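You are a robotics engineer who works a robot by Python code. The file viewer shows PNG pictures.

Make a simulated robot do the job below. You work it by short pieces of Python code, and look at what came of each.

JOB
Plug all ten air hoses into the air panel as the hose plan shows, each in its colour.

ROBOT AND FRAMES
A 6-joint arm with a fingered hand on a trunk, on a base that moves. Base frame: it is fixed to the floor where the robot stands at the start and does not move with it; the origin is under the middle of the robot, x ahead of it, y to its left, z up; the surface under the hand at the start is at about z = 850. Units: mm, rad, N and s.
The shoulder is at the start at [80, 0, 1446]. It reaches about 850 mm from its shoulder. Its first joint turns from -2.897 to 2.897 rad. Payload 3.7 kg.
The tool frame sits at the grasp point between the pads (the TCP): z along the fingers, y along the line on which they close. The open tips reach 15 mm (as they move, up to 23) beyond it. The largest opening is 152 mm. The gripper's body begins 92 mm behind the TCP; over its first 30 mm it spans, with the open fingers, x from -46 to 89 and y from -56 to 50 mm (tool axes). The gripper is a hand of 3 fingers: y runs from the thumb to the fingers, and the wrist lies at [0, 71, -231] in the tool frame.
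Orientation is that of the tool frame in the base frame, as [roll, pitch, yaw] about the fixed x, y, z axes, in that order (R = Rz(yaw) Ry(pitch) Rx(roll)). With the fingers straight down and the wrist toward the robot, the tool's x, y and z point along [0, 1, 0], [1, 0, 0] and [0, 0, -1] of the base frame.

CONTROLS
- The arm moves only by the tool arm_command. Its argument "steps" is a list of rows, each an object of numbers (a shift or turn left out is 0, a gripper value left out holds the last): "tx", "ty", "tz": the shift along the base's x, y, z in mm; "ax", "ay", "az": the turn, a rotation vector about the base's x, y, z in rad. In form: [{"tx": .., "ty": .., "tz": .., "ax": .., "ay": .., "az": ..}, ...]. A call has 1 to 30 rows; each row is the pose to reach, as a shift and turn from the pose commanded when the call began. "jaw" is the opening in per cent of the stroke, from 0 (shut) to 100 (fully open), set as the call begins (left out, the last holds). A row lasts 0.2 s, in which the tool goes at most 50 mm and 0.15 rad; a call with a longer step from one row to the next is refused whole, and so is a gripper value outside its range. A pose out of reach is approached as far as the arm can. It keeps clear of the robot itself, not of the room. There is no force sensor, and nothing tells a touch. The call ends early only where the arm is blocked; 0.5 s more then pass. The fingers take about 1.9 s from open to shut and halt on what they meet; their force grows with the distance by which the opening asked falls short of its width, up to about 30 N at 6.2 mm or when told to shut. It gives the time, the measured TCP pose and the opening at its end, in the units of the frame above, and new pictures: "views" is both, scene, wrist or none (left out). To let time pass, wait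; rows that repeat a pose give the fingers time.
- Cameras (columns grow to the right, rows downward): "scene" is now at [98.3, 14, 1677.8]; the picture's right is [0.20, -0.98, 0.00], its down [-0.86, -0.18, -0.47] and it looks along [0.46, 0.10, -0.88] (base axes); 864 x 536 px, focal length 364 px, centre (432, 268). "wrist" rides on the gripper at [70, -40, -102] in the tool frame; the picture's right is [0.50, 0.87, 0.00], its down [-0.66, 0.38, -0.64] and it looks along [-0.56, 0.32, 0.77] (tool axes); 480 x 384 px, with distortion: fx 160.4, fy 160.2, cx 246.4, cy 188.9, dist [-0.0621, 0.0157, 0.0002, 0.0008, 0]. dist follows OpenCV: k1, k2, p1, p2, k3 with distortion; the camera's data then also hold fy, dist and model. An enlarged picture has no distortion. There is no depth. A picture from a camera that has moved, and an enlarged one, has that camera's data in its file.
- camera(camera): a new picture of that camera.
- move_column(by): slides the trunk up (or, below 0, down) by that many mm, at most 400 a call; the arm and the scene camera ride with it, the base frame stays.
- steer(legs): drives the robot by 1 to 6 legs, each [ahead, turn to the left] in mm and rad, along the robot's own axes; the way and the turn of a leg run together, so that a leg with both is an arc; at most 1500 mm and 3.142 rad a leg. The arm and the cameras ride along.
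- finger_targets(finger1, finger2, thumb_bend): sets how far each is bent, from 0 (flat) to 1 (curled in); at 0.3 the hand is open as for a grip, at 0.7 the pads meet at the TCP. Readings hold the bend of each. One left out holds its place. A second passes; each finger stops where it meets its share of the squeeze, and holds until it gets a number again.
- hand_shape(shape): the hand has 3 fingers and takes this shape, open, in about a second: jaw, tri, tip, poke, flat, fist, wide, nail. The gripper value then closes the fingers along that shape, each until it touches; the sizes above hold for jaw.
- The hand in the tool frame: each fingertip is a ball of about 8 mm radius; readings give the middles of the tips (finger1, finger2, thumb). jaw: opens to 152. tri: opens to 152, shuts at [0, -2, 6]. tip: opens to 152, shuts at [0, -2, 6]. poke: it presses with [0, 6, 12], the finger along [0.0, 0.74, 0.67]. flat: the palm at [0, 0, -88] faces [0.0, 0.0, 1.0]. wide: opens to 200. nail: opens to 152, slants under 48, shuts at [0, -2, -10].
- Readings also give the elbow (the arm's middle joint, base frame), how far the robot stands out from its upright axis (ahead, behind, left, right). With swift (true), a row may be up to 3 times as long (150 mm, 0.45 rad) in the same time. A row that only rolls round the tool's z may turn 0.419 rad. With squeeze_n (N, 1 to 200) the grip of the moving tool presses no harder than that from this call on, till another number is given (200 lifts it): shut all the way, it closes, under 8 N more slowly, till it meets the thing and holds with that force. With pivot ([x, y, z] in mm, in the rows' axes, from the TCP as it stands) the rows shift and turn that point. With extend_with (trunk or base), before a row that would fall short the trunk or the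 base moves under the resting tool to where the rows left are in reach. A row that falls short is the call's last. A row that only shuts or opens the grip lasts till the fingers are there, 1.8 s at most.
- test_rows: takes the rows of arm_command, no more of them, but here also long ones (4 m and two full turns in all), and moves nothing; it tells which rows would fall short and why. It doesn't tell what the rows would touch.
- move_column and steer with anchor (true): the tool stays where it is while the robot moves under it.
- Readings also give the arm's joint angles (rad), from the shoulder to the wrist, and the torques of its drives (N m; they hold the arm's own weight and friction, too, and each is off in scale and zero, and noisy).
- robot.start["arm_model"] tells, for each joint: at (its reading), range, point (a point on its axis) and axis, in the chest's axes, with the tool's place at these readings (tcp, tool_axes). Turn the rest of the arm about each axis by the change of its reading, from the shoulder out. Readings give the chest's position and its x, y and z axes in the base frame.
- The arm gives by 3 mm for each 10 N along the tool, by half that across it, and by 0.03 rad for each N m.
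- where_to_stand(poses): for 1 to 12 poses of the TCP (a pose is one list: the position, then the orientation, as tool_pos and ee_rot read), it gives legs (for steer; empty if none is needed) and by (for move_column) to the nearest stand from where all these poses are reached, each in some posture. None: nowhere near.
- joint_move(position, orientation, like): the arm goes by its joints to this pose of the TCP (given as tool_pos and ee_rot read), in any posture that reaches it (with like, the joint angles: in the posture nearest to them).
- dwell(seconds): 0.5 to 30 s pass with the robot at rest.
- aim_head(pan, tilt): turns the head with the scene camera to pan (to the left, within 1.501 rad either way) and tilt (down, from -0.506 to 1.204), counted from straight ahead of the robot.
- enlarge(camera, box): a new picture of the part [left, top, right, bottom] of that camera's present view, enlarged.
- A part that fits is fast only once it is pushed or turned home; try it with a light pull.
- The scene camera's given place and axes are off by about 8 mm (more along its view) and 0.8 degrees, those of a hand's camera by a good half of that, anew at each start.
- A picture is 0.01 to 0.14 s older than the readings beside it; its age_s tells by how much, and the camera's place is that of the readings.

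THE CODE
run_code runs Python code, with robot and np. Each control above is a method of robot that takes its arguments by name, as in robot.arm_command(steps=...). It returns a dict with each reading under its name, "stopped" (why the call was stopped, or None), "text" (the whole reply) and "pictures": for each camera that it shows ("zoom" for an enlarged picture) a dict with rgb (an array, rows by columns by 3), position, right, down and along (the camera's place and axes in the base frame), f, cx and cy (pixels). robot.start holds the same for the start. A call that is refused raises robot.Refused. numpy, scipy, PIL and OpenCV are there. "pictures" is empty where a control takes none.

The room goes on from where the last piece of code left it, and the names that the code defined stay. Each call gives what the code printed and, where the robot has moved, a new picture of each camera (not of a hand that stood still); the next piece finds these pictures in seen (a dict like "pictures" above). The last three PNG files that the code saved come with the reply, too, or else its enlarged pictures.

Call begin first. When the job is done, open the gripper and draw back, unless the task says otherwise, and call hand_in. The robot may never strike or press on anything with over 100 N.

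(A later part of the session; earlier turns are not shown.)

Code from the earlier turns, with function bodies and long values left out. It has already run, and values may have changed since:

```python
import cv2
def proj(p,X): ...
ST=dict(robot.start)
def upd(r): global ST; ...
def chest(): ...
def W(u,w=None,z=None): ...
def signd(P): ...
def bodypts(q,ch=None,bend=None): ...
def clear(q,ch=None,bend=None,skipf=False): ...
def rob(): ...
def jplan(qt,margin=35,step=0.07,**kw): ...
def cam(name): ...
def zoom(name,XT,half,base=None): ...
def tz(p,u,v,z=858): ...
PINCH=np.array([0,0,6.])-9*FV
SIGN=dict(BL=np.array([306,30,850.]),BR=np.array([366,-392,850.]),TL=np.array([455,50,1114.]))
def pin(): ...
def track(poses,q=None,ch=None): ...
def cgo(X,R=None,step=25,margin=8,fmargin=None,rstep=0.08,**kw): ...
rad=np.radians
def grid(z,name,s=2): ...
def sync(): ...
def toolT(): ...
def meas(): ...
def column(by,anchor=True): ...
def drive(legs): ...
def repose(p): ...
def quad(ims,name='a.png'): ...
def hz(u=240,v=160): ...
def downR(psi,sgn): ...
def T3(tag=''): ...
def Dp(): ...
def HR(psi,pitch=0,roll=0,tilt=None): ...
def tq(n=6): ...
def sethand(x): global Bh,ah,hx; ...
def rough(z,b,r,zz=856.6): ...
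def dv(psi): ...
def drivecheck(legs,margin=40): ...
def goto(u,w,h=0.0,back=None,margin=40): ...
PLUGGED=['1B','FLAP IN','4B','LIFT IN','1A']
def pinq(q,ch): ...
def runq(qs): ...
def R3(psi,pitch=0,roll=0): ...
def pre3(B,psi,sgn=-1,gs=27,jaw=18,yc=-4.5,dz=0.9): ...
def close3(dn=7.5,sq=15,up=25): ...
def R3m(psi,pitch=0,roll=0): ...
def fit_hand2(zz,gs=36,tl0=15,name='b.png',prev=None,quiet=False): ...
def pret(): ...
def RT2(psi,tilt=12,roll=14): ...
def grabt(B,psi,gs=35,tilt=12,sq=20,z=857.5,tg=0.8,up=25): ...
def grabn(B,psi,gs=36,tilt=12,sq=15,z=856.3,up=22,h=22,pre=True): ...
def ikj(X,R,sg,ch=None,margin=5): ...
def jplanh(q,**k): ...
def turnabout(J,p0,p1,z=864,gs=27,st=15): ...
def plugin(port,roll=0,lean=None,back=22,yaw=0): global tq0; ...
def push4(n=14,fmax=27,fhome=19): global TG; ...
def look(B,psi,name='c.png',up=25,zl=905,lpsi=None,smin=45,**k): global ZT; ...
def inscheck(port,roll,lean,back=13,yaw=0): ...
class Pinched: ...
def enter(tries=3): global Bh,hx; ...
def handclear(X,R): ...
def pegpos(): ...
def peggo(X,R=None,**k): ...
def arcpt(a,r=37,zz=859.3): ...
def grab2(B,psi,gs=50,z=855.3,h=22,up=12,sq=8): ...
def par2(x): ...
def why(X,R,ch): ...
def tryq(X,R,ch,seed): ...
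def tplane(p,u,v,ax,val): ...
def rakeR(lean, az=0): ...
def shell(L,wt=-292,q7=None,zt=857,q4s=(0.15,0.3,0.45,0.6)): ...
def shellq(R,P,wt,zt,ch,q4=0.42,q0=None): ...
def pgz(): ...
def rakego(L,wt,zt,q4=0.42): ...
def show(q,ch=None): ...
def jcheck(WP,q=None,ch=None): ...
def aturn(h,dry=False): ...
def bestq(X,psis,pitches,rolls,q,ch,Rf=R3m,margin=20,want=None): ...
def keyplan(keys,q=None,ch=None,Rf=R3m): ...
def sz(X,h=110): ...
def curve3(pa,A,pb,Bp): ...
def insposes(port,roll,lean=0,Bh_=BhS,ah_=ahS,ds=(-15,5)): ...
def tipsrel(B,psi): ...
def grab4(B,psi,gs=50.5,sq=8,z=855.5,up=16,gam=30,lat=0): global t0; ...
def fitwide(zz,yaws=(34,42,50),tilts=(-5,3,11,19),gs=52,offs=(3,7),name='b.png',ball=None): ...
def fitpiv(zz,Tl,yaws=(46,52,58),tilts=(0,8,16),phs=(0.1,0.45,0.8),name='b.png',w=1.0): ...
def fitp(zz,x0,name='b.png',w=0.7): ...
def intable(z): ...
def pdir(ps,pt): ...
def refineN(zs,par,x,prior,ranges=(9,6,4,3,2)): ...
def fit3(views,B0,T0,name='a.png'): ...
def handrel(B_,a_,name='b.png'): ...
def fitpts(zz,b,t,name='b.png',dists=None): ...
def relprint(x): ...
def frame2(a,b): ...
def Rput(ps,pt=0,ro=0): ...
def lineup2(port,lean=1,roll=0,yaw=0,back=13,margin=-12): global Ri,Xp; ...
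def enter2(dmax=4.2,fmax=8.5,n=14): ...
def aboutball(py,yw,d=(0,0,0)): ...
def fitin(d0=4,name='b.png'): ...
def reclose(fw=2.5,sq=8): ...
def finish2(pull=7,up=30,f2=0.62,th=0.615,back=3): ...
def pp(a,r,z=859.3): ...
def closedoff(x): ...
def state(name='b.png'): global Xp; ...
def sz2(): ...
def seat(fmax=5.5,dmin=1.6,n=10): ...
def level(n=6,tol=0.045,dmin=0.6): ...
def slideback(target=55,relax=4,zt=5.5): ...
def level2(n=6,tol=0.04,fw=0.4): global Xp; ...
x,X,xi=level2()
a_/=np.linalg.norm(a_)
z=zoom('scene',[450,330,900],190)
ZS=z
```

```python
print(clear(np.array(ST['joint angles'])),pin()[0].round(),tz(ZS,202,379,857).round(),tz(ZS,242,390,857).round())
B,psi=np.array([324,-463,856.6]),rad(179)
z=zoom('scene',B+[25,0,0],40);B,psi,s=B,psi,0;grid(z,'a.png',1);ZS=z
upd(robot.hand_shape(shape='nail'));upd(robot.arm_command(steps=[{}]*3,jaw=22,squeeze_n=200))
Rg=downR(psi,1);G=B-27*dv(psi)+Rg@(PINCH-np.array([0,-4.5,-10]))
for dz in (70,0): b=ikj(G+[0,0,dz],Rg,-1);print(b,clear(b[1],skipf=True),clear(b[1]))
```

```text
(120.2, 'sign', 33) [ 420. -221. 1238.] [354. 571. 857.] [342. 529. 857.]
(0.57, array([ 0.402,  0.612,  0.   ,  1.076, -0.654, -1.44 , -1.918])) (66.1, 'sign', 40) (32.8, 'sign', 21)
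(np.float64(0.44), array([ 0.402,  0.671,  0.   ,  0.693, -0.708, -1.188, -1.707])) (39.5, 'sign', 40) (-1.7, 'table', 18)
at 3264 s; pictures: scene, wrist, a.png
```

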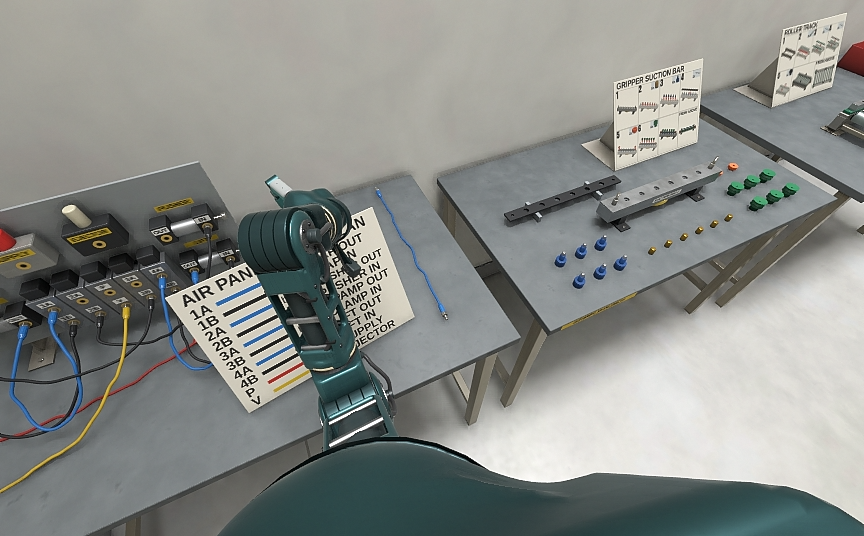

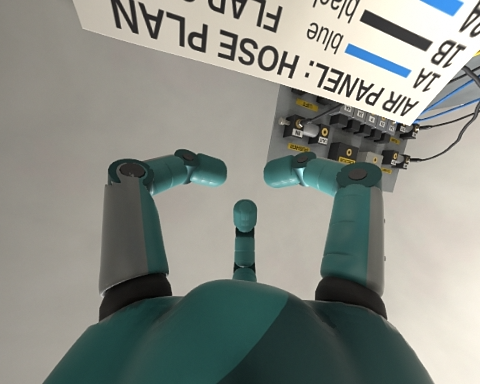

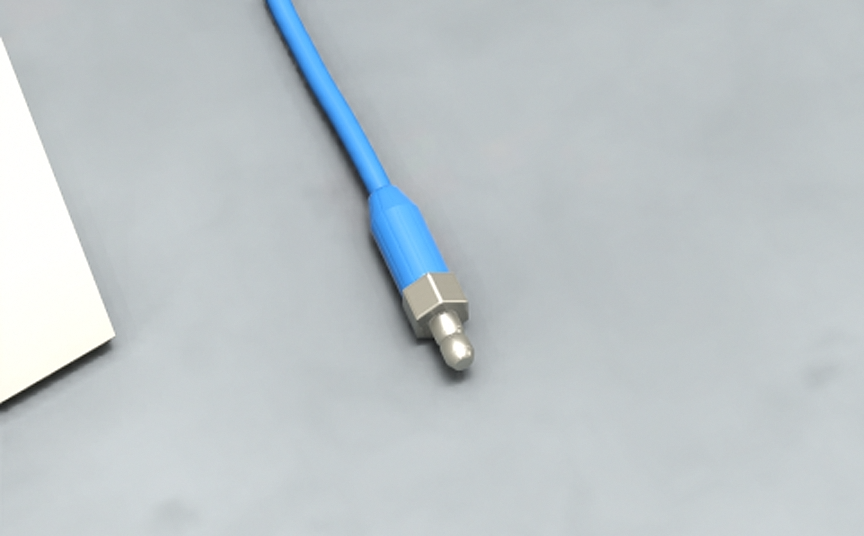

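```python
B,psi=rough(ZS,(457,352),(383,192));print('sign corner',tz(ZS,114,338,850).round())
Rg=downR(psi,1);G=B-27*dv(psi)+Rg@(PINCH-np.array([0,-4.5,-10]))
b=ikj(G+[-15,-10,75],Rg,-1);jplan(b[1],margin=40);sync()
cgo(G+[0,0,45],Rg);z=repose(zoom('wrist',B-22*dv(psi),45));ZT=z
B,psi,s=fit_table2(z,B,psi,'c.png')
Rg=downR(psi,1);G=B-27*dv(psi)+Rg@(PINCH-np.array([0,-4.5,-10]));q=track([(G-Rg@PINCH,Rg)])[0];A=bodypts(q);d=signd(A[:,:3])-A[:,3];print(d.min(),d.argmin())
```

```text
rough [ 326.1 -458.4  856.6] 176.0 47.1
sign corner [ 367. -389.  850.]
table fit [ 324.5 -459.1  856.6] psi 175.7 pitch 1.7 score 84
34.72339195321326 20
at 3270 s; pictures: scene, wrist, c.png
```

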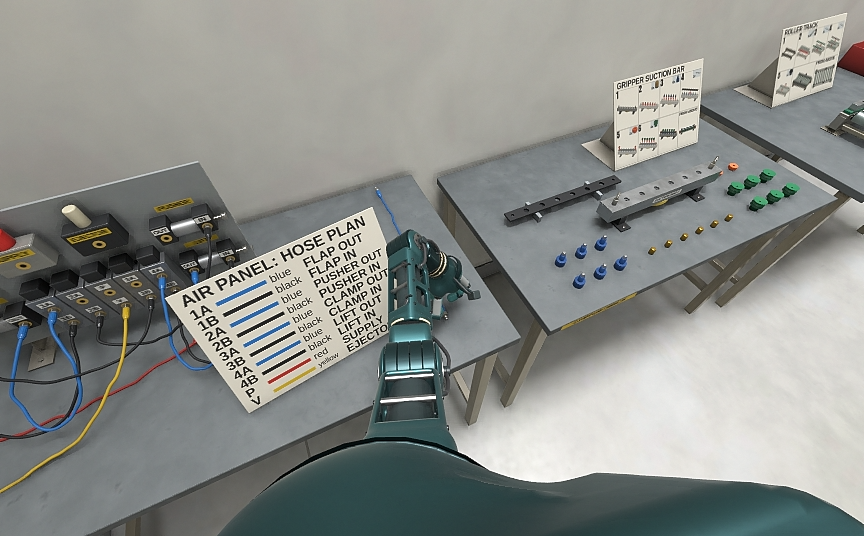

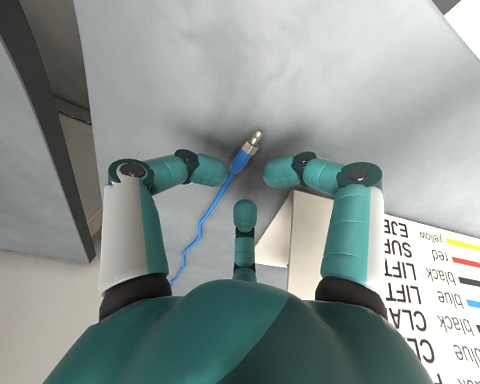

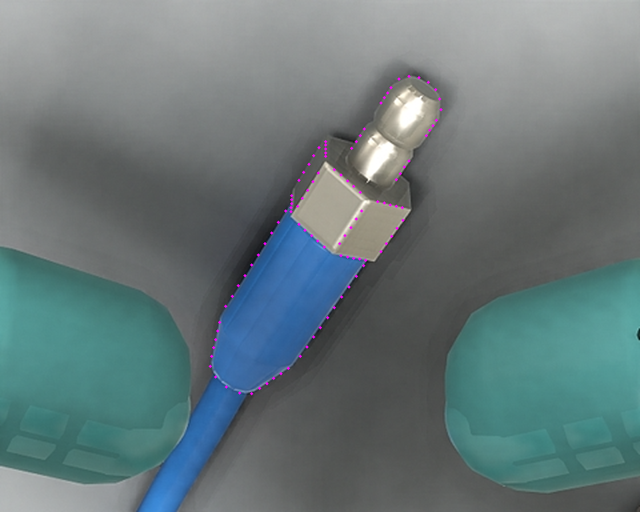

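```python
G,Rg=pre3(B,psi,sgn=1);t0=tq(1);close3()
FWD=np.array([1.,0,0]);print(np.round(ST['joint angles'],2))
WP=[[0.43,0.55,0,1.2,-0.58,-1.5,-1.75],[0.47,0.5,0,1.5,-0.35,-1.85,-1.3],[0.48,0.5,0,1.7,-0.1,-1.95,-0.7],[0.44,0.5,0,1.95,0.05,-1.95,-0.05],[0.41,0.65,0,2.15,0.1,-1.95,0.6],[0.42,0.9,0,2.25,0.2,-1.95,1.2],[0.5,1.0,0,2.3,0.3,-1.95,1.45]]
for q in WP: show(q)
```

```text
z 859.7 F [ 0. -1. -0.]
27.9 3275.1 16.7 [0.74, 0.73, 0.57] [[11.3, 6.0, -11.7], [-12.7, 7.1, -11.5], [0.0, -17.7, -10.8]]
26.4 3276.2 16.5 [0.74, 0.73, 0.57] [[11.3, 6.0, -11.7], [-12.7, 7.1, -11.5], [-0.4, -16.3, -11.6]]
[ 0.4   0.64  0.    0.87 -0.68 -1.34 -1.75]
[ 0.43  0.55  0.    1.2  -0.58 -1.5  -1.75] [ 356. -457.  927.] psi 168 elev -8 tz [ 0.15  0.05 -0.99] (45.1, 'sign', 21) True
[ 0.47  0.5   0.    1.5  -0.35 -1.85 -1.3 ] [ 362. -428.  982.] psi 134 elev -14 tz [ 0.45  0.13 -0.88] (60.6, 'sign', 24) True
[ 0.48  0.5   0.    1.7  -0.1  -1.95 -0.7 ] [ 404. -425. 1057.] psi 101 elev -13 tz [ 0.76 -0.01 -0.65] (59.5, 'sign', 15) True
[ 0.44  0.5   0.    1.95  0.05 -1.95 -0.05] [ 421. -427. 1158.] psi 71 elev 0 tz [ 0.88 -0.29 -0.36] (93.2, 'sign', 15) True
[ 0.41  0.65  0.    2.15  0.1  -1.95  0.6 ] [ 412. -448. 1301.] psi 49 elev 27 tz [ 0.79 -0.6  -0.12] (170.3, 'sign', 30) True
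[ 0.42  0.9   0.    2.25  0.2  -1.95  1.2 ] [ 387. -453. 1433.] psi 36 elev 60 tz [ 0.67 -0.74 -0.06] (278.8, 'sign', 4) True
[ 0.5   1.    0.    2.3   0.3  -1.95  1.45] [ 358. -469. 1479.] psi 27 elev 74 tz [ 0.64 -0.76 -0.07] (292.3, 'sign', 4) True
at 3276 s; pictures: scene, wrist, a.png
```

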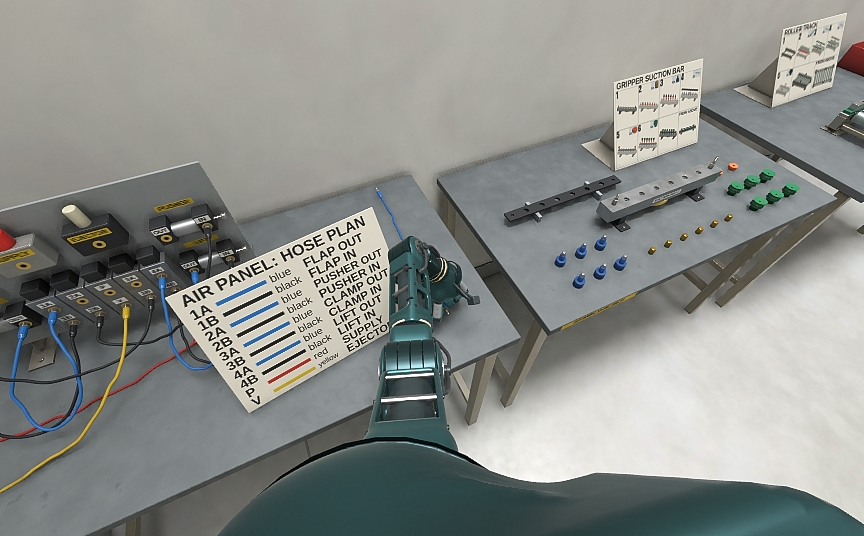

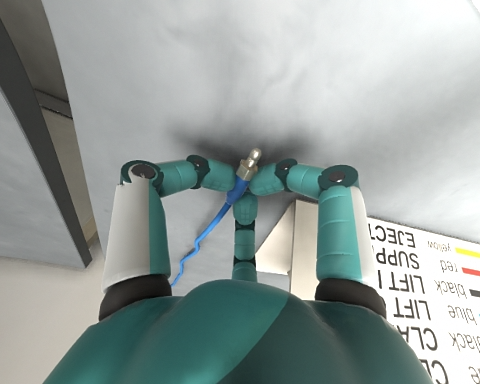

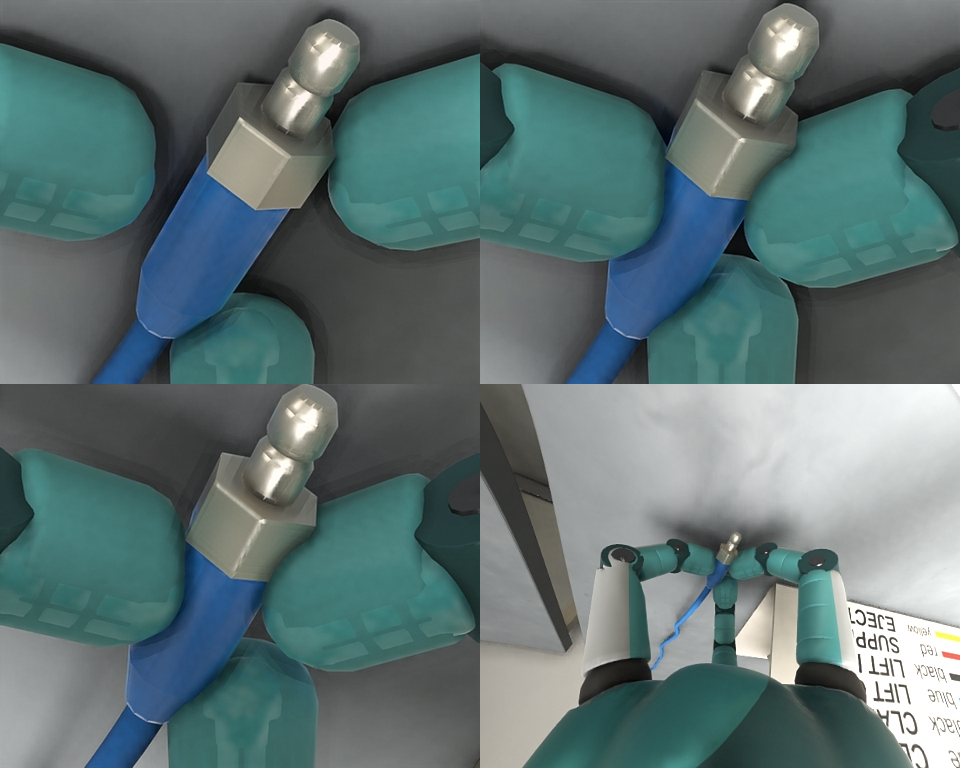

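```python
WP=[[0.45,0.55,0,1.2,-0.58,-1.5,-1.75],[0.5,0.5,0,1.5,-0.35,-1.85,-1.3],[0.52,0.5,0,1.7,-0.1,-1.95,-0.7],[0.48,0.5,0,1.95,0.05,-1.95,-0.05],[0.46,0.65,0,2.15,0.1,-1.95,0.6],[0.5,0.9,0,2.25,0.2,-1.95,1.2],[0.55,1.0,0,2.3,0.3,-1.95,1.45]]
ims=[]
for k in (WP[:3],WP[3:4],WP[4:5]):
    runq(jcheck(k));upd(robot.dwell(seconds=0.5));ims.append(cam('wrist')['rgb']);T3(Dp())
quad(ims)
```

```text
worst (35.1, 'table', 36)
25.6 3283.0 16.3 [0.74, 0.73, 0.57] [[11.3, 6.0, -11.7], [-10.5, 7.2, -11.6], [-0.4, -16.3, -11.6]]
worst (72.0, 'sign', 15)
26.7 3286.7 16.6 [0.74, 0.73, 0.56] [[11.3, 6.0, -11.7], [-10.5, 7.2, -11.6], [-0.2, -17.4, -12.2]]
worst (114.0, 'sign', 15)
26.7 3290.6 16.8 [0.74, 0.74, 0.56] [[11.3, 6.0, -11.7], [-10.5, 7.2, -11.6], [-0.2, -17.4, -12.2]]
at 3291 s; pictures: scene, wrist, a.png
```

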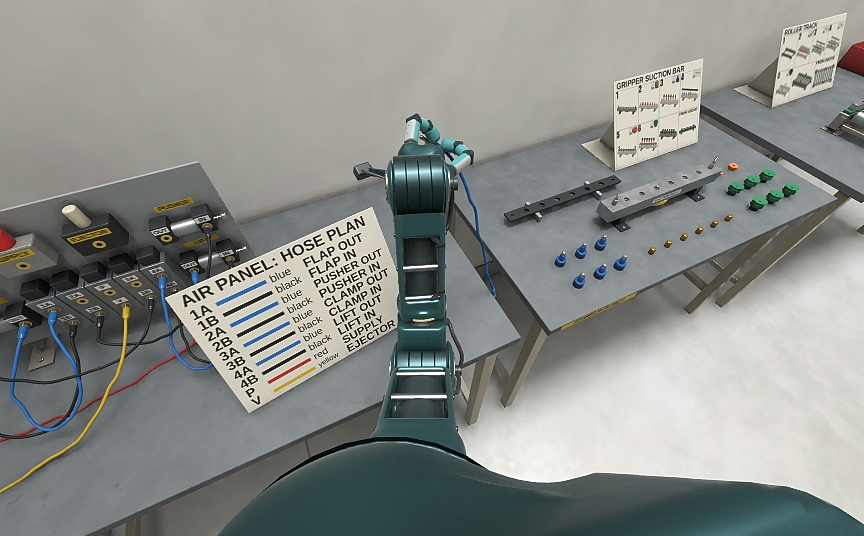

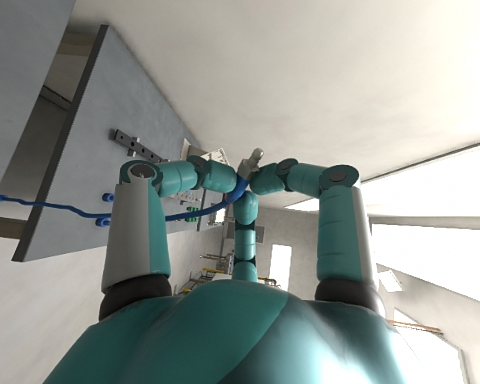

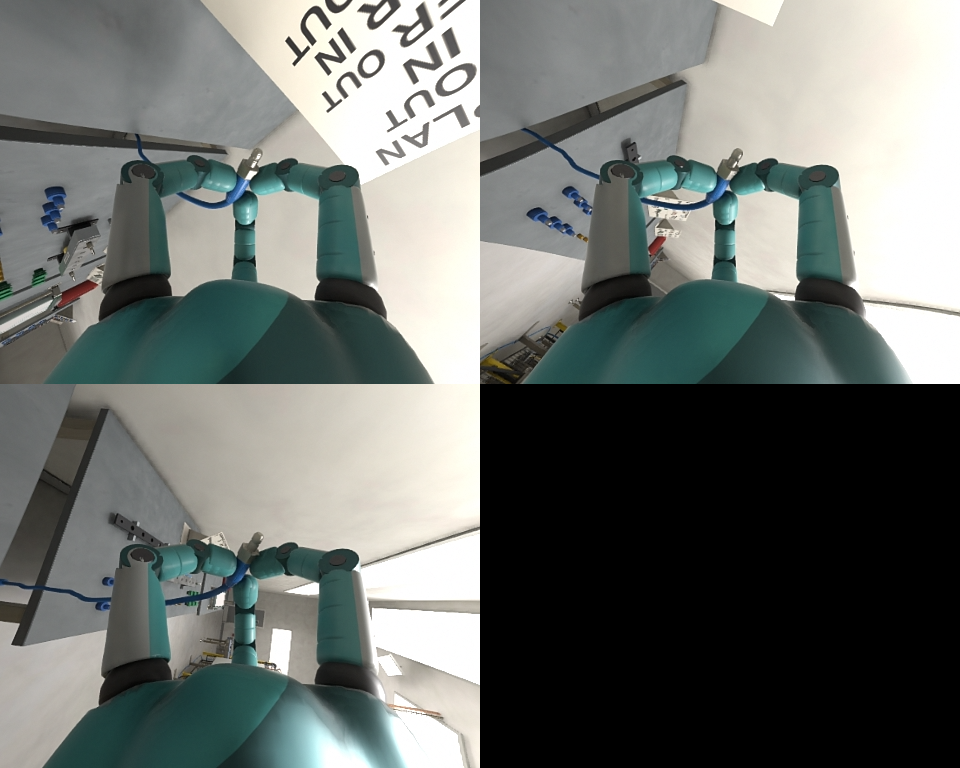

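```python
ims=[hz(245,180)['rgb']]
runq(jcheck([[0.64,0.67,0,2.17,0.1,-1.95,0.8],[0.68,0.9,0,2.25,0.2,-1.95,1.25],[0.7,1.0,0,2.3,0.3,-1.95,1.45]]));upd(robot.dwell(seconds=2));T3(Dp());ims.append(hz(245,180)['rgb']);quad(ims);print(pin()[0].round())
```

```text
worst (195.9, 'sign', 30)
26.7 3298.0 16.9 [0.74, 0.74, 0.56] [[11.3, 6.0, -11.7], [-10.5, 7.2, -11.6], [-0.2, -17.4, -12.2]]
[ 298. -555. 1479.]
at 3298 s; pictures: scene, wrist, a.png
```

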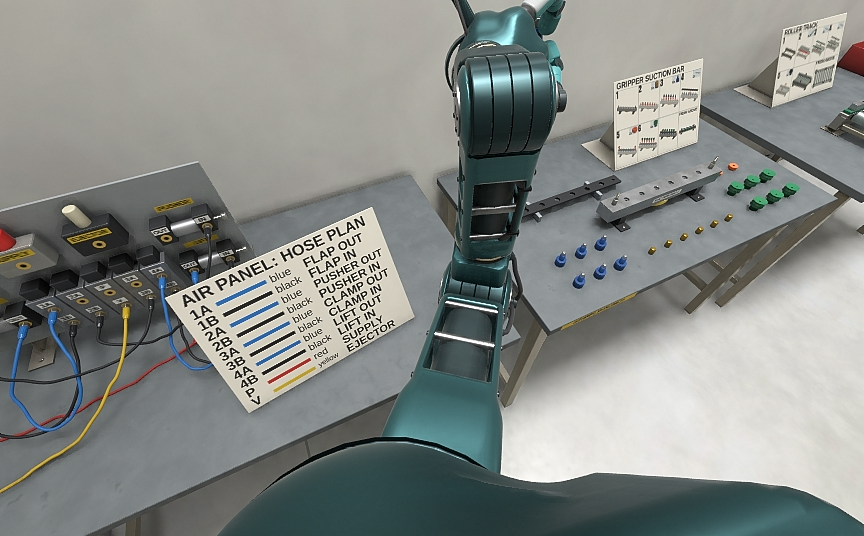

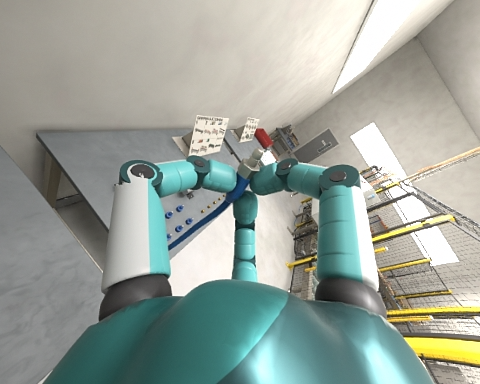

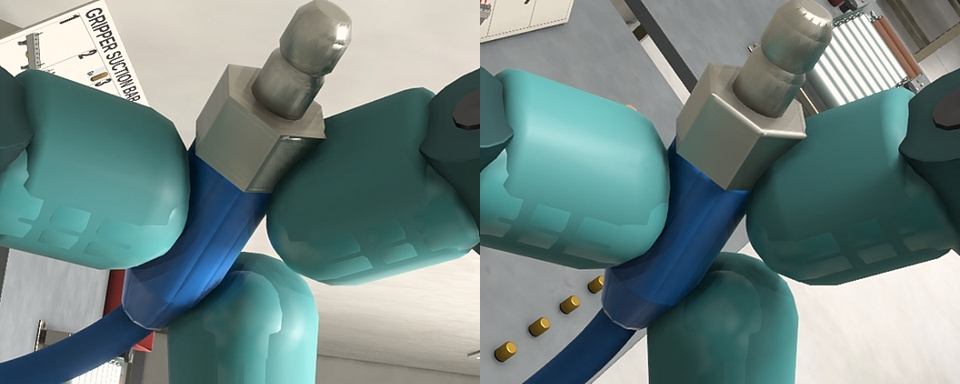

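```python
runq(jcheck([[0.73,1.02,0,2.3,0.3,-1.93,1.45]]))
aturn(np.pi/2)
L=335-rob()[1];drivecheck([[L,0]],margin=30);drive([[L,0]]);print(rob().round(2),pin()[0].round());T3(Dp())
aturn(0);T3(Dp());upd(robot.aim_head(pan=0,tilt=0.9))
WP0=keyplan([([295,100,1490],(10,0,20),(75,80),(-15,0,-30,-45)),([300,220,1490],(0,10,-10),(75,80),(15,0,30,-15)),([305,400,1480],(0,-10),(75,80),(45,30,60,15)),([300,560,1450],(-20,),(75,),(90,75))],Rf=R3)
```

```text
worst (333.9, 'sign', 4)
end q [ 2.29  1.08  0.    1.85  0.3  -1.55  1.33] 0.08913740507537549
rob [-184.09 -213.86    1.41] hand [ 290. -563. 1493.] None
[-89.66 348.04   1.41] [ 384.    1. 1493.]
25.2 3317.8 16.8 [0.74, 0.74, 0.56] [[11.3, 6.0, -11.7], [-10.5, 5.6, -11.6], [-0.2, -17.4, -12.2]]
end q [ 0.68  1.02  0.    2.31  0.3  -1.94  1.45] 0.07025610945343219
rob [-90.77 346.02   0.03] hand [ 391.   12. 1494.] None
25.2 3330.1 16.8 [0.74, 0.74, 0.56] [[11.3, 6.0, -11.7], [-10.5, 5.6, -11.6], [-0.2, -17.4, -12.2]]
[295, 100, 1490] (10, 75, -15) [ 1.32  1.12  0.    2.18  1.95 -1.75  1.84] 0.26
[300, 220, 1490] (0, 75, 15) [ 1.15  1.09  0.    2.31  2.12 -1.59  2.01] 0.26
[305, 400, 1480] (0, 75, 60) [ 0.61  0.94  0.    2.23  2.32 -1.51  1.85] 0.34
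[300, 560, 1450] (-20, 75, 90) [ 0.1   0.73  0.    2.36  1.99 -1.43  1.72] 0.21
at 3331 s; pictures: scene, wrist
```

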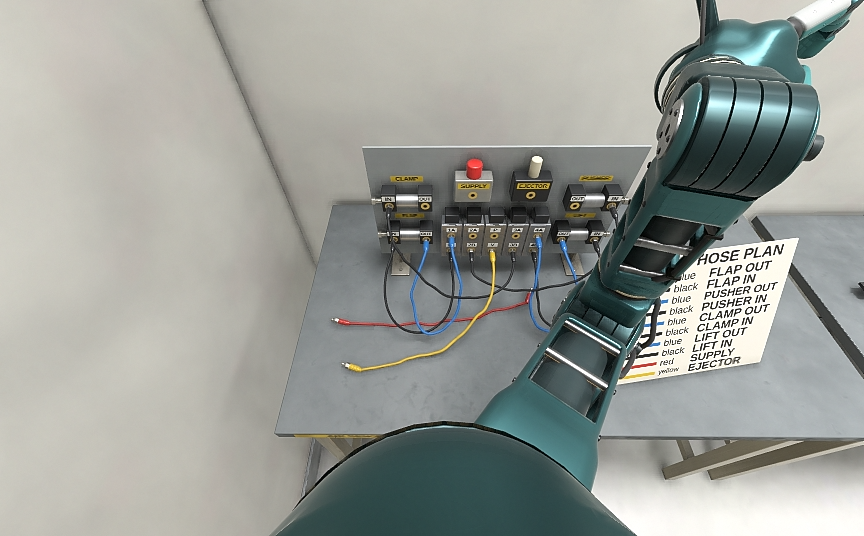

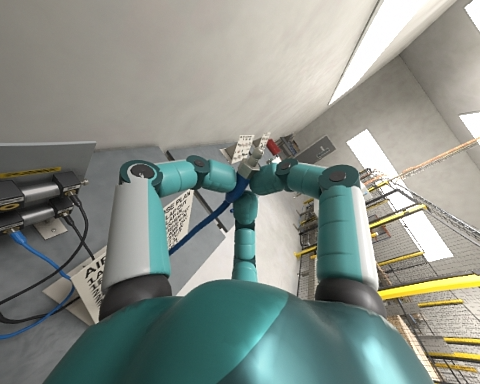

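```python
drive([[-100,0]]);print(rob().round(2),pin()[0].round());T3(Dp())
p=cam('scene');print('sign BL',np.round(proj(p,W(SIGN['BL']))),'BR',np.round(proj(p,W(SIGN['BR']))))
WP0=keyplan([([295,100,1490],(10,0,20),(75,80),(-15,0,-30,-45)),([300,220,1490],(0,10,-10),(75,80),(15,0,30,-15)),([305,400,1480],(0,-10),(75,80),(45,30,60,15)),([305,560,1450],(-20,),(75,),(90,75))],Rf=R3)
qs=jcheck(WP0);P_=np.array([pinq(q,chest())[0] for q in qs]);print(P_[:,0].max(),P_[:,2].min())
assert P_[:,0].max()<345 and P_[:,2].min()>1440
runq(qs);upd(robot.dwell(seconds=3));T3(Dp());p=cam('scene');print('sign BL',np.round(proj(p,W(SIGN['BL']))),'BR',np.round(proj(p,W(SIGN['BR']))))
```

```text
[-194.09  343.24    0.03] [ 289.   10. 1493.]
25.2 3336.3 16.8 [0.74, 0.74, 0.56] [[11.3, 6.0, -11.7], [-10.5, 5.6, -11.6], [-0.2, -17.4, -12.2]]
sign BL [572. 345.] BR [738. 323.]
[295, 100, 1490] (10, 80, -30) [ 0.95  1.06  0.    2.27  1.31 -1.79  1.78] 0.22
[300, 220, 1490] (0, 75, 0) [ 0.81  1.12  0.    2.29  1.55 -1.78  2.02] 0.23
[305, 400, 1480] (0, 75, 30) [ 0.45  1.03  0.    2.29  1.67 -1.64  1.99] 0.27
[305, 560, 1450] (-20, 75, 75) [ 0.06  0.82  0.    2.14  1.69 -1.48  1.63] 0.42
worst (232.3, 'wallL', 33)
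312.5308712293147 1449.994792759564
25.2 3350.0 16.8 [0.74, 0.74, 0.56] [[11.3, 6.0, -11.7], [-10.5, 5.6, -11.6], [-0.2, -17.4, -12.2]]
sign BL [572. 344.] BR [738. 323.]
at 3350 s; pictures: scene, wrist
```

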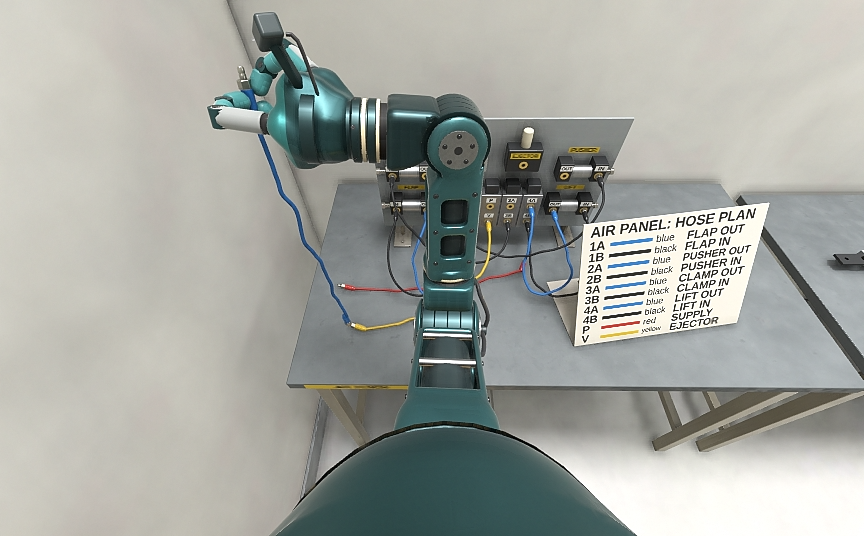

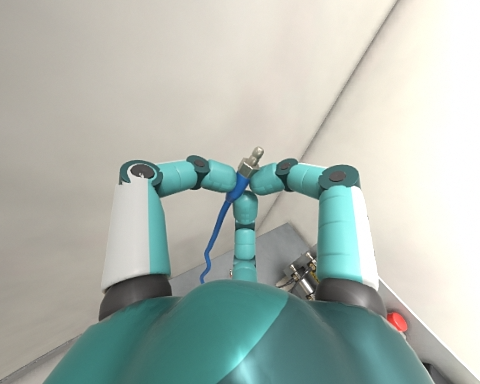

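```python
keys=[([305,556,1400],(-20,),(72,),(75,90)),([305,550,1368],(-25,),(70,),(75,90)),([305,455,1350],(-40,),(60,),(75,90)),([305,340,1300],(-60,),(50,),(90,75)),([310,232,1200],(-70,),(35,),(60,45)),([318,162,1060],(-75,),(20,),(30,)),([322,136,940],(-75,),(5,),(15,)),([325,138,882],(-72,),(0,),(0,))]
WP=keyplan(keys,Rf=R3);assert len(WP)==8;ims=[]
def sz2(): return zoom('scene',[320,520,860],90)['rgb']
runq(jcheck(WP[:2]));upd(robot.dwell(seconds=1));ims.append(sz2())
for q in WP[2:5]: runq(jcheck([q]));ims.append(sz2())
quad([cv2.resize(i,None,fx=0.6,fy=0.6) for i in ims]);T3(Dp())
```

```text
[305, 556, 1400] (-20, 72, 75) [ 0.07  0.67  0.    2.15  1.71 -1.48  1.54] 0.42
[305, 550, 1368] (-25, 70, 75) [ 0.07  0.56  0.    2.22  1.64 -1.44  1.52] 0.35
[305, 455, 1350] (-40, 60, 90) [ 0.33  0.44  0.    2.14  1.94 -1.41  1.44] 0.43
[305, 340, 1300] (-60, 50, 90) [ 0.6   0.23  0.    2.19  1.93 -1.32  1.39] 0.37
[310, 232, 1200] (-70, 35, 60) [ 0.73  0.09  0.    2.31  1.35 -1.18  1.79] 0.25
[318, 162, 1060] (-75, 20, 30) [ 0.66  0.14  0.    2.08  0.78 -1.22  2.14] 0.49
[322, 136, 940] (-75, 5, 15) [ 0.67  0.28  0.    1.59  0.72 -1.21  2.17] 0.78
none [325, 138, 882]
Traceback (most recent call last):
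  File "code568", line 2, in <module>
    WP=keyplan(keys,Rf=R3);assert len(WP)==8;ims=[]
                                  ^^^^^^^^^^
AssertionError
at 3350 s; pictures: none, as the robot has not moved
```

```python
keys[-2]=([320,148,940],(-75,),(5,),(15,));keys[-1]=([322,150,882],(-72,-68),(0,),(0,))
WP=keyplan(keys,Rf=R3);assert len(WP)==8;ims=[]
def sz2(): return zoom('scene',[320,520,860],90)['rgb']
runq(jcheck(WP[:2]));upd(robot.dwell(seconds=1));ims.append(sz2())
for q in WP[2:5]: runq(jcheck([q]));ims.append(sz2())
quad([cv2.resize(i,None,fx=0.6,fy=0.6) for i in ims]);T3(Dp())
```

```text
[305, 556, 1400] (-20, 72, 75) [ 0.07  0.67  0.    2.15  1.71 -1.48  1.54] 0.42
[305, 550, 1368] (-25, 70, 75) [ 0.07  0.56  0.    2.22  1.64 -1.44  1.52] 0.35
[305, 455, 1350] (-40, 60, 90) [ 0.33  0.44  0.    2.14  1.94 -1.41  1.44] 0.43
[305, 340, 1300] (-60, 50, 90) [ 0.6   0.23  0.    2.19  1.93 -1.32  1.39] 0.37
[310, 232, 1200] (-70, 35, 60) [ 0.73  0.09  0.    2.31  1.35 -1.18  1.79] 0.25
[318, 162, 1060] (-75, 20, 30) [ 0.66  0.14  0.    2.08  0.78 -1.22  2.14] 0.49
[320, 148, 940] (-75, 5, 15) [ 0.65  0.25  0.    1.63  0.7  -1.2   2.19] 0.75
[322, 150, 882] (-72, 0, 0) [ 0.57  0.41  0.    1.27  0.54 -1.23  2.21] 0.78
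worst (234.5, 'wallL', 33)
worst (241.0, 'table', 4)
worst (243.8, 'table', 4)
worst (212.4, 'sign', 15)
25.2 3362.7 16.4 [0.74, 0.74, 0.56] [[11.3, 6.0, -11.7], [-10.5, 5.6, -11.6], [-0.2, -17.4, -12.2]]
at 3363 s; pictures: scene, wrist, a.png
```

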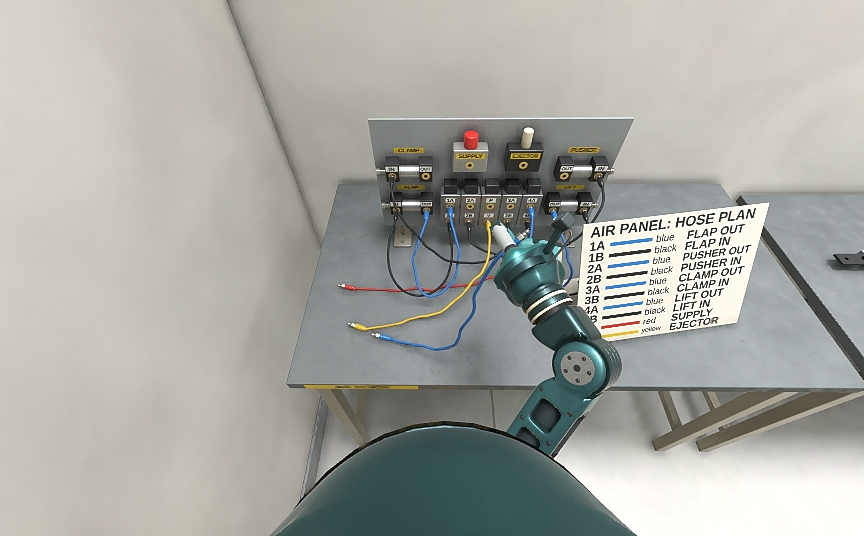

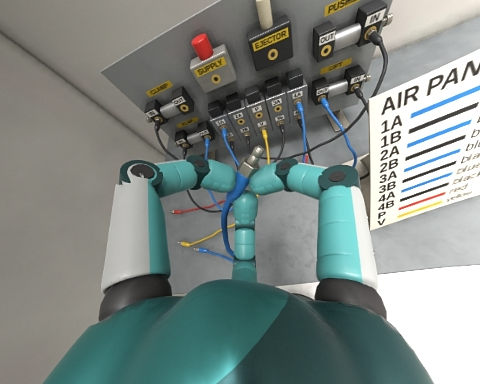

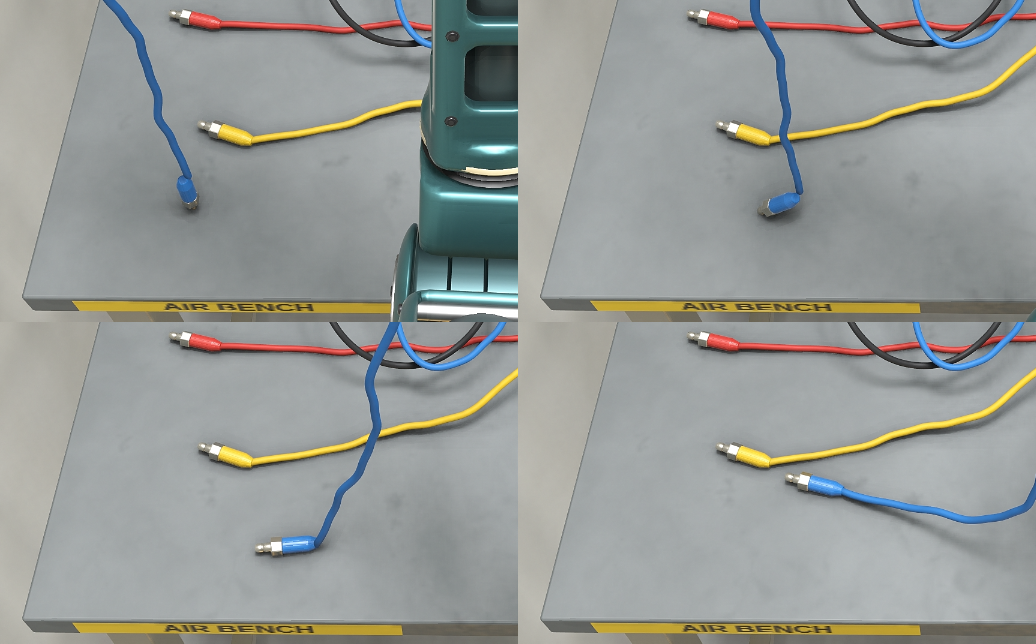

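```python
z=zoom('scene',[320,420,900],130);ZS=z;grid(z,'a.png',1);print(pin()[0].round(),meas().round(),chest()[0].round())
```

```text
[ 310.  231. 1200.] [ 310.  229. 1199.] [-258.  300. 1409.]
at 3363 s; pictures: a.png
```

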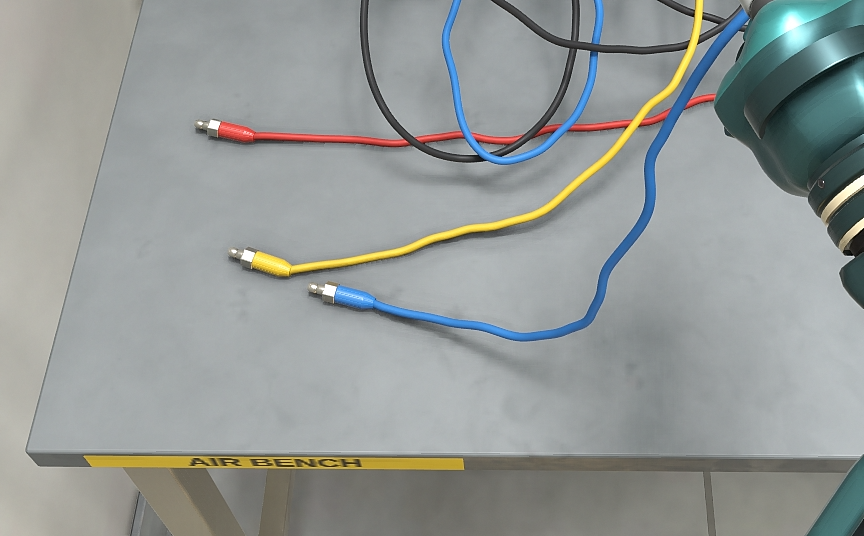

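```python
print(tz(ZS,316,289,857).round(),tz(ZS,375,303,857).round())
keys=[([295,340,1310],(-60,),(50,),(90,75)),([285,450,1385],(-40,),(65,),(75,90)),([280,590,1420],(-25,),(72,),(75,90))]
WP=keyplan(keys,Rf=R3);assert len(WP)==3;runq(jcheck(WP));upd(robot.dwell(seconds=3));ims=[sz2()]
keys=[([280,590,1392],(-25,),(72,),(75,90)),([280,560,1376],(-30,),(70,),(75,90)),([282,470,1358],(-45,),(60,),(75,90)),([288,360,1305],(-60,),(50,),(90,75)),([298,250,1200],(-72,),(35,),(60,45)),([312,178,1060],(-78,),(20,),(30,)),([320,150,940],(-76,),(5,),(15,)),([322,150,882],(-72,-68),(0,),(0,))]
WP=keyplan(keys,Rf=R3);assert len(WP)==8
runq(jcheck(WP[:3]));ims.append(sz2())
for q in WP[3:5]: runq(jcheck([q]));ims.append(sz2())
quad([cv2.resize(i,None,fx=0.6,fy=0.6) for i in ims]);T3(Dp())
```

```text
[326. 509. 857.] [315. 464. 857.]
[295, 340, 1310] (-60, 50, 90) [ 0.62  0.23  0.    2.24  1.93 -1.31  1.45] 0.33
[285, 450, 1385] (-40, 65, 90) [ 0.37  0.52  0.    2.23  1.94 -1.42  1.54] 0.33
[280, 590, 1420] (-25, 72, 90) [-0.01  0.69  0.    2.09  1.83 -1.45  1.47] 0.47
worst (208.3, 'wallL', 33)
[280, 590, 1392] (-25, 72, 90) [-0.01  0.62  0.    2.09  1.84 -1.47  1.39] 0.48
[280, 560, 1376] (-30, 70, 90) [ 0.07  0.54  0.    2.16  1.83 -1.45  1.41] 0.4
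[282, 470, 1358] (-45, 60, 90) [ 0.3   0.37  0.    2.33  1.81 -1.32  1.54] 0.24
[288, 360, 1305] (-60, 50, 90) [ 0.58  0.18  0.    2.29  1.9  -1.29  1.44] 0.27
[298, 250, 1200] (-72, 35, 60) [ 0.68  0.02  0.    2.4   1.28 -1.14  1.83] 0.16
[312, 178, 1060] (-78, 20, 30) [ 0.6   0.09  0.    2.15  0.68 -1.17  2.23] 0.42
[320, 150, 940] (-76, 5, 15) [ 0.64  0.25  0.    1.64  0.68 -1.19  2.21] 0.75
[322, 150, 882] (-72, 0, 0) [ 0.57  0.41  0.    1.27  0.54 -1.23  2.21] 0.78
worst (207.2, 'wallL', 33)
worst (245.9, 'table', 4)
worst (232.7, 'sign', 15)
25.2 3379.8 16.4 [0.74, 0.74, 0.56] [[11.3, 6.0, -11.7], [-10.5, 5.6, -11.6], [-0.2, -17.4, -12.2]]
at 3380 s; pictures: scene, wrist, a.png
```

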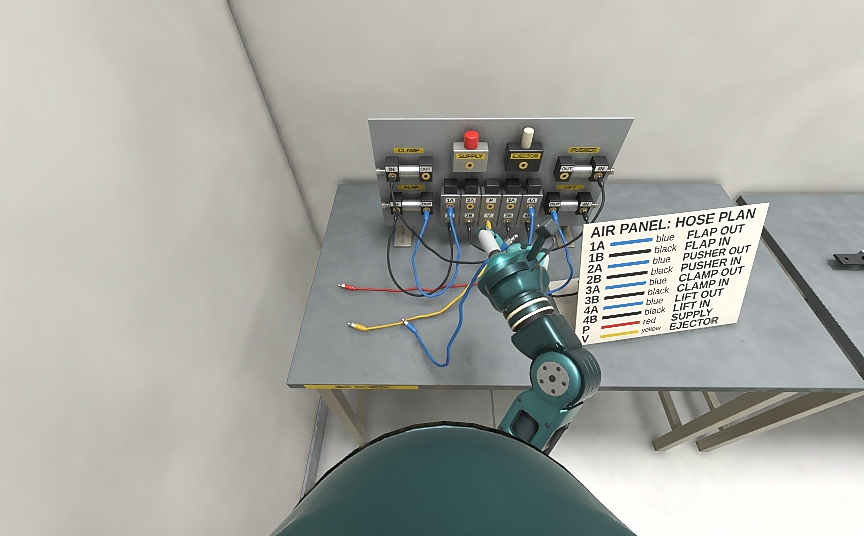

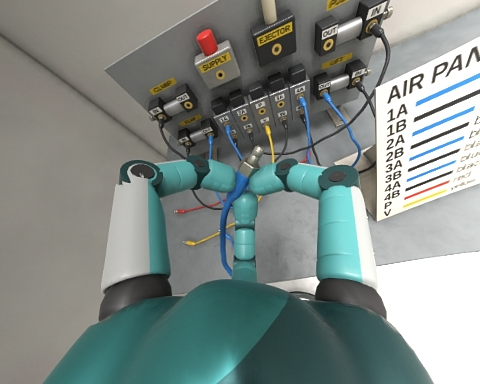

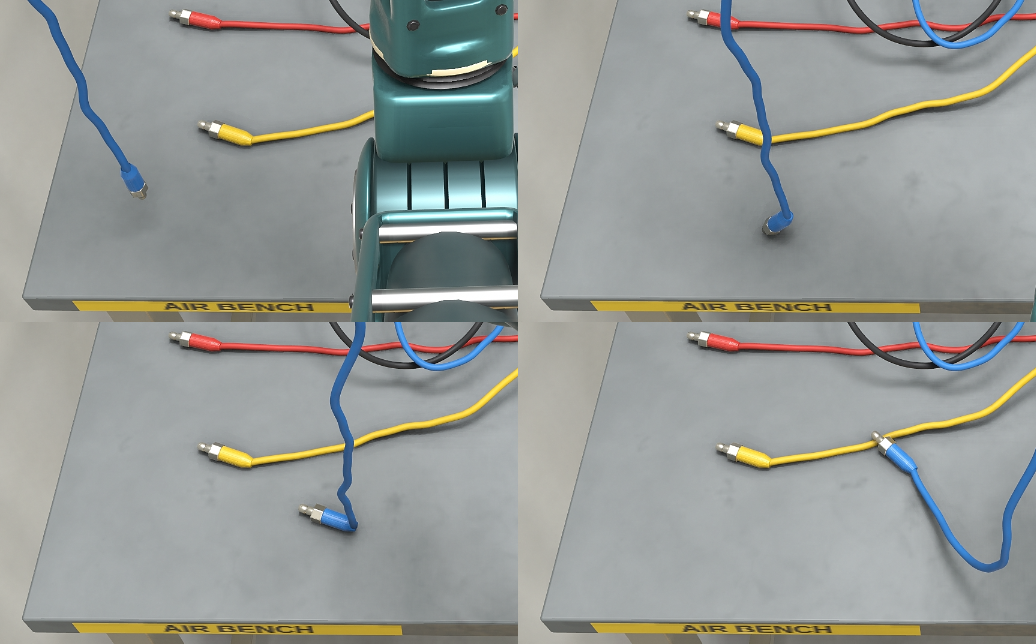

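```python
keys=[([295,340,1320],(-60,),(50,),(90,75)),([285,450,1400],(-40,),(65,),(75,90)),([280,590,1425],(-25,),(72,),(75,90)),([285,735,1420],(-30,-15,0),(75,70),(60,45,30,75)),([285,735,1300],(-40,-25,-10),(70,60),(60,45,30,75)),([285,580,1215],(-70,-60,-50),(50,40),(60,75,90,45)),([292,420,1115],(-80,-70),(32,25),(45,60,30)),([305,270,1010],(-82,-76),(18,10),(15,30,0)),([318,175,935],(-78,),(6,),(15,0)),([322,146,905],(-74,-70),(2,),(5,0)),([322,150,882],(-72,-68),(0,),(0,))]
WP=keyplan(keys,Rf=R3);assert len(WP)==len(keys);jcheck(WP)
runq(jcheck(WP[:4]));upd(robot.dwell(seconds=4));T3(Dp())
```

```text
[295, 340, 1320] (-60, 50, 90) [ 0.62  0.25  0.    2.26  1.92 -1.3   1.48] 0.31
[285, 450, 1400] (-40, 65, 90) [ 0.37  0.56  0.    2.24  1.93 -1.4   1.59] 0.32
[280, 590, 1425] (-25, 72, 90) [-0.01  0.71  0.    2.1   1.83 -1.45  1.48] 0.47
[285, 735, 1420] (-15, 75, 75) [-0.4   0.78  0.    2.    1.36 -1.38  1.45] 0.57
[285, 735, 1300] (-25, 70, 75) [-0.47  0.43  0.    2.06  1.23 -1.15  1.28] 0.5
[285, 580, 1215] (-70, 50, 90) [-0.41 -0.12  0.    2.23  1.41 -0.44  0.96] 0.29
[292, 420, 1115] (-70, 32, 45) [-0.22 -0.17  0.    2.43  0.08 -0.77  2.52] 0.14
[305, 270, 1010] (-82, 18, 30) [ 0.27 -0.1   0.    2.16  0.33 -0.86  2.5 ] 0.4
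[318, 175, 935] (-78, 6, 0) [ 0.47  0.31  0.    1.62  0.34 -1.31  2.47] 0.53
[322, 146, 905] (-74, 2, 0) [ 0.57  0.39  0.    1.38  0.49 -1.27  2.29] 0.72
[322, 150, 882] (-72, 0, 0) [ 0.57  0.41  0.    1.27  0.54 -1.23  2.21] 0.78
worst (22.4, 'sign', 44)
worst (59.8, 'wallL', 33)
25.2 3392.6 16.6 [0.74, 0.74, 0.56] [[11.3, 6.0, -11.7], [-10.5, 5.6, -11.6], [-0.2, -17.4, -12.2]]
at 3393 s; pictures: scene, wrist
```

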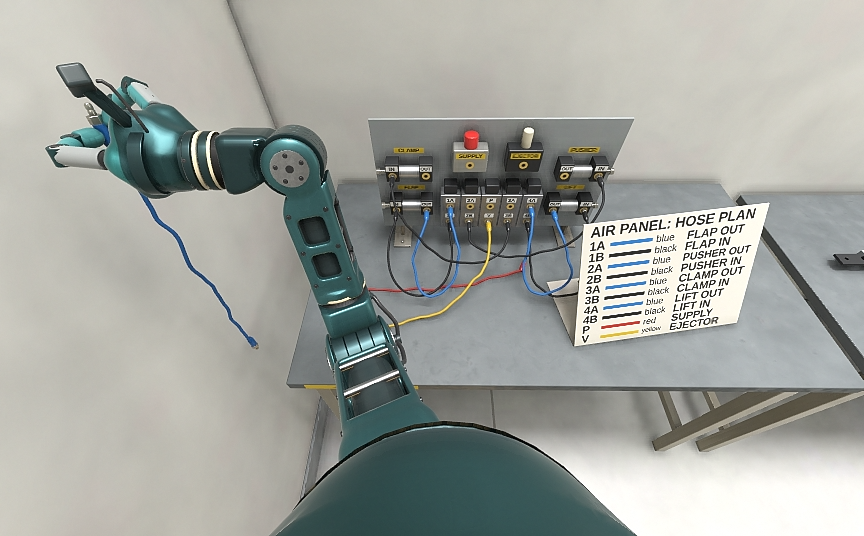

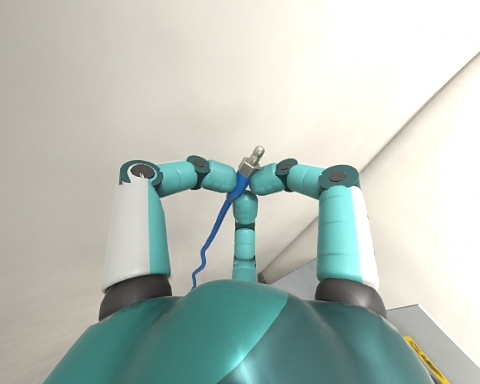

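```python
keys=[([290,735,1300],(-40,-25,-10),(65,55),(45,30,15)),([290,580,1215],(-70,-60,-50),(45,35),(15,30,0,-15)),([295,420,1115],(-80,-70),(30,22),(15,30,0,-15)),([305,270,1010],(-82,-76),(18,10),(15,0)),([318,175,935],(-78,),(6,),(15,0)),([322,146,905],(-74,-70),(2,),(5,0)),([322,150,882],(-72,-68),(0,),(0,))]
WP=keyplan(keys,Rf=R3);assert len(WP)==len(keys);qs=jcheck(WP);P_=np.array([pinq(q,chest())[0] for q in qs]);print(P_[::6].round())
```

```text
[290, 735, 1300] (-10, 65, 45) [-0.59  0.51  0.    2.18  0.74 -1.26  1.71] 0.39
[290, 580, 1215] (-70, 45, 30) [-0.89  0.45  0.    2.17 -0.8  -1.45  2.7 ] 0.3
[295, 420, 1115] (-70, 30, 0) [-0.42  0.4   0.    2.16 -0.47 -1.8   2.75] 0.21
[305, 270, 1010] (-82, 18, 0) [ 0.1   0.23  0.    2.01 -0.1  -1.49  2.78] 0.22
[318, 175, 935] (-78, 6, 0) [ 0.47  0.31  0.    1.61  0.35 -1.31  2.47] 0.53
[322, 146, 905] (-74, 2, 0) [ 0.57  0.39  0.    1.38  0.49 -1.27  2.28] 0.72
[322, 150, 882] (-72, 0, 0) [ 0.58  0.41  0.    1.26  0.55 -1.22  2.21] 0.78
worst (22.4, 'sign', 44)
[[ 287.  738. 1409.]
 [ 292.  744. 1351.]
 [ 290.  735. 1300.]
 [ 307.  715. 1265.]
 [ 316.  686. 1239.]
 [ 317.  653. 1222.]
 [ 309.  618. 1214.]
 [ 293.  585. 1214.]
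 [ 306.  499. 1160.]
 [ 300.  406. 1106.]
 [ 313.  322. 1049.]
 [ 312.  250.  992.]
 [ 319.  186.  942.]
 [ 322.  146.  905.]]
at 3393 s; pictures: none, as the robot has not moved
```

```python
ims=[]
def sz2(): return cv2.resize(zoom('scene',[320,500,860],130)['rgb'],None,fx=0.6,fy=0.6)
runq(jcheck(WP[:2]));ims.append(sz2())
for q in WP[2:5]: runq(jcheck([q]));ims.append(sz2())
quad(ims);T3(Dp())
```

```text
worst (39.5, 'wallL', 30)
worst (157.1, 'wallL', 9)
worst (148.9, 'table', 24)
worst (59.3, 'sign', 44)
resync [-2.1 10.  -4. ]
25.3 3413.2 15.8 [0.74, 0.74, 0.56] [[10.2, 5.5, -12.0], [-10.3, 5.6, -12.6], [-0.1, -17.5, -11.4]]
at 3413 s; pictures: scene, wrist, a.png
```

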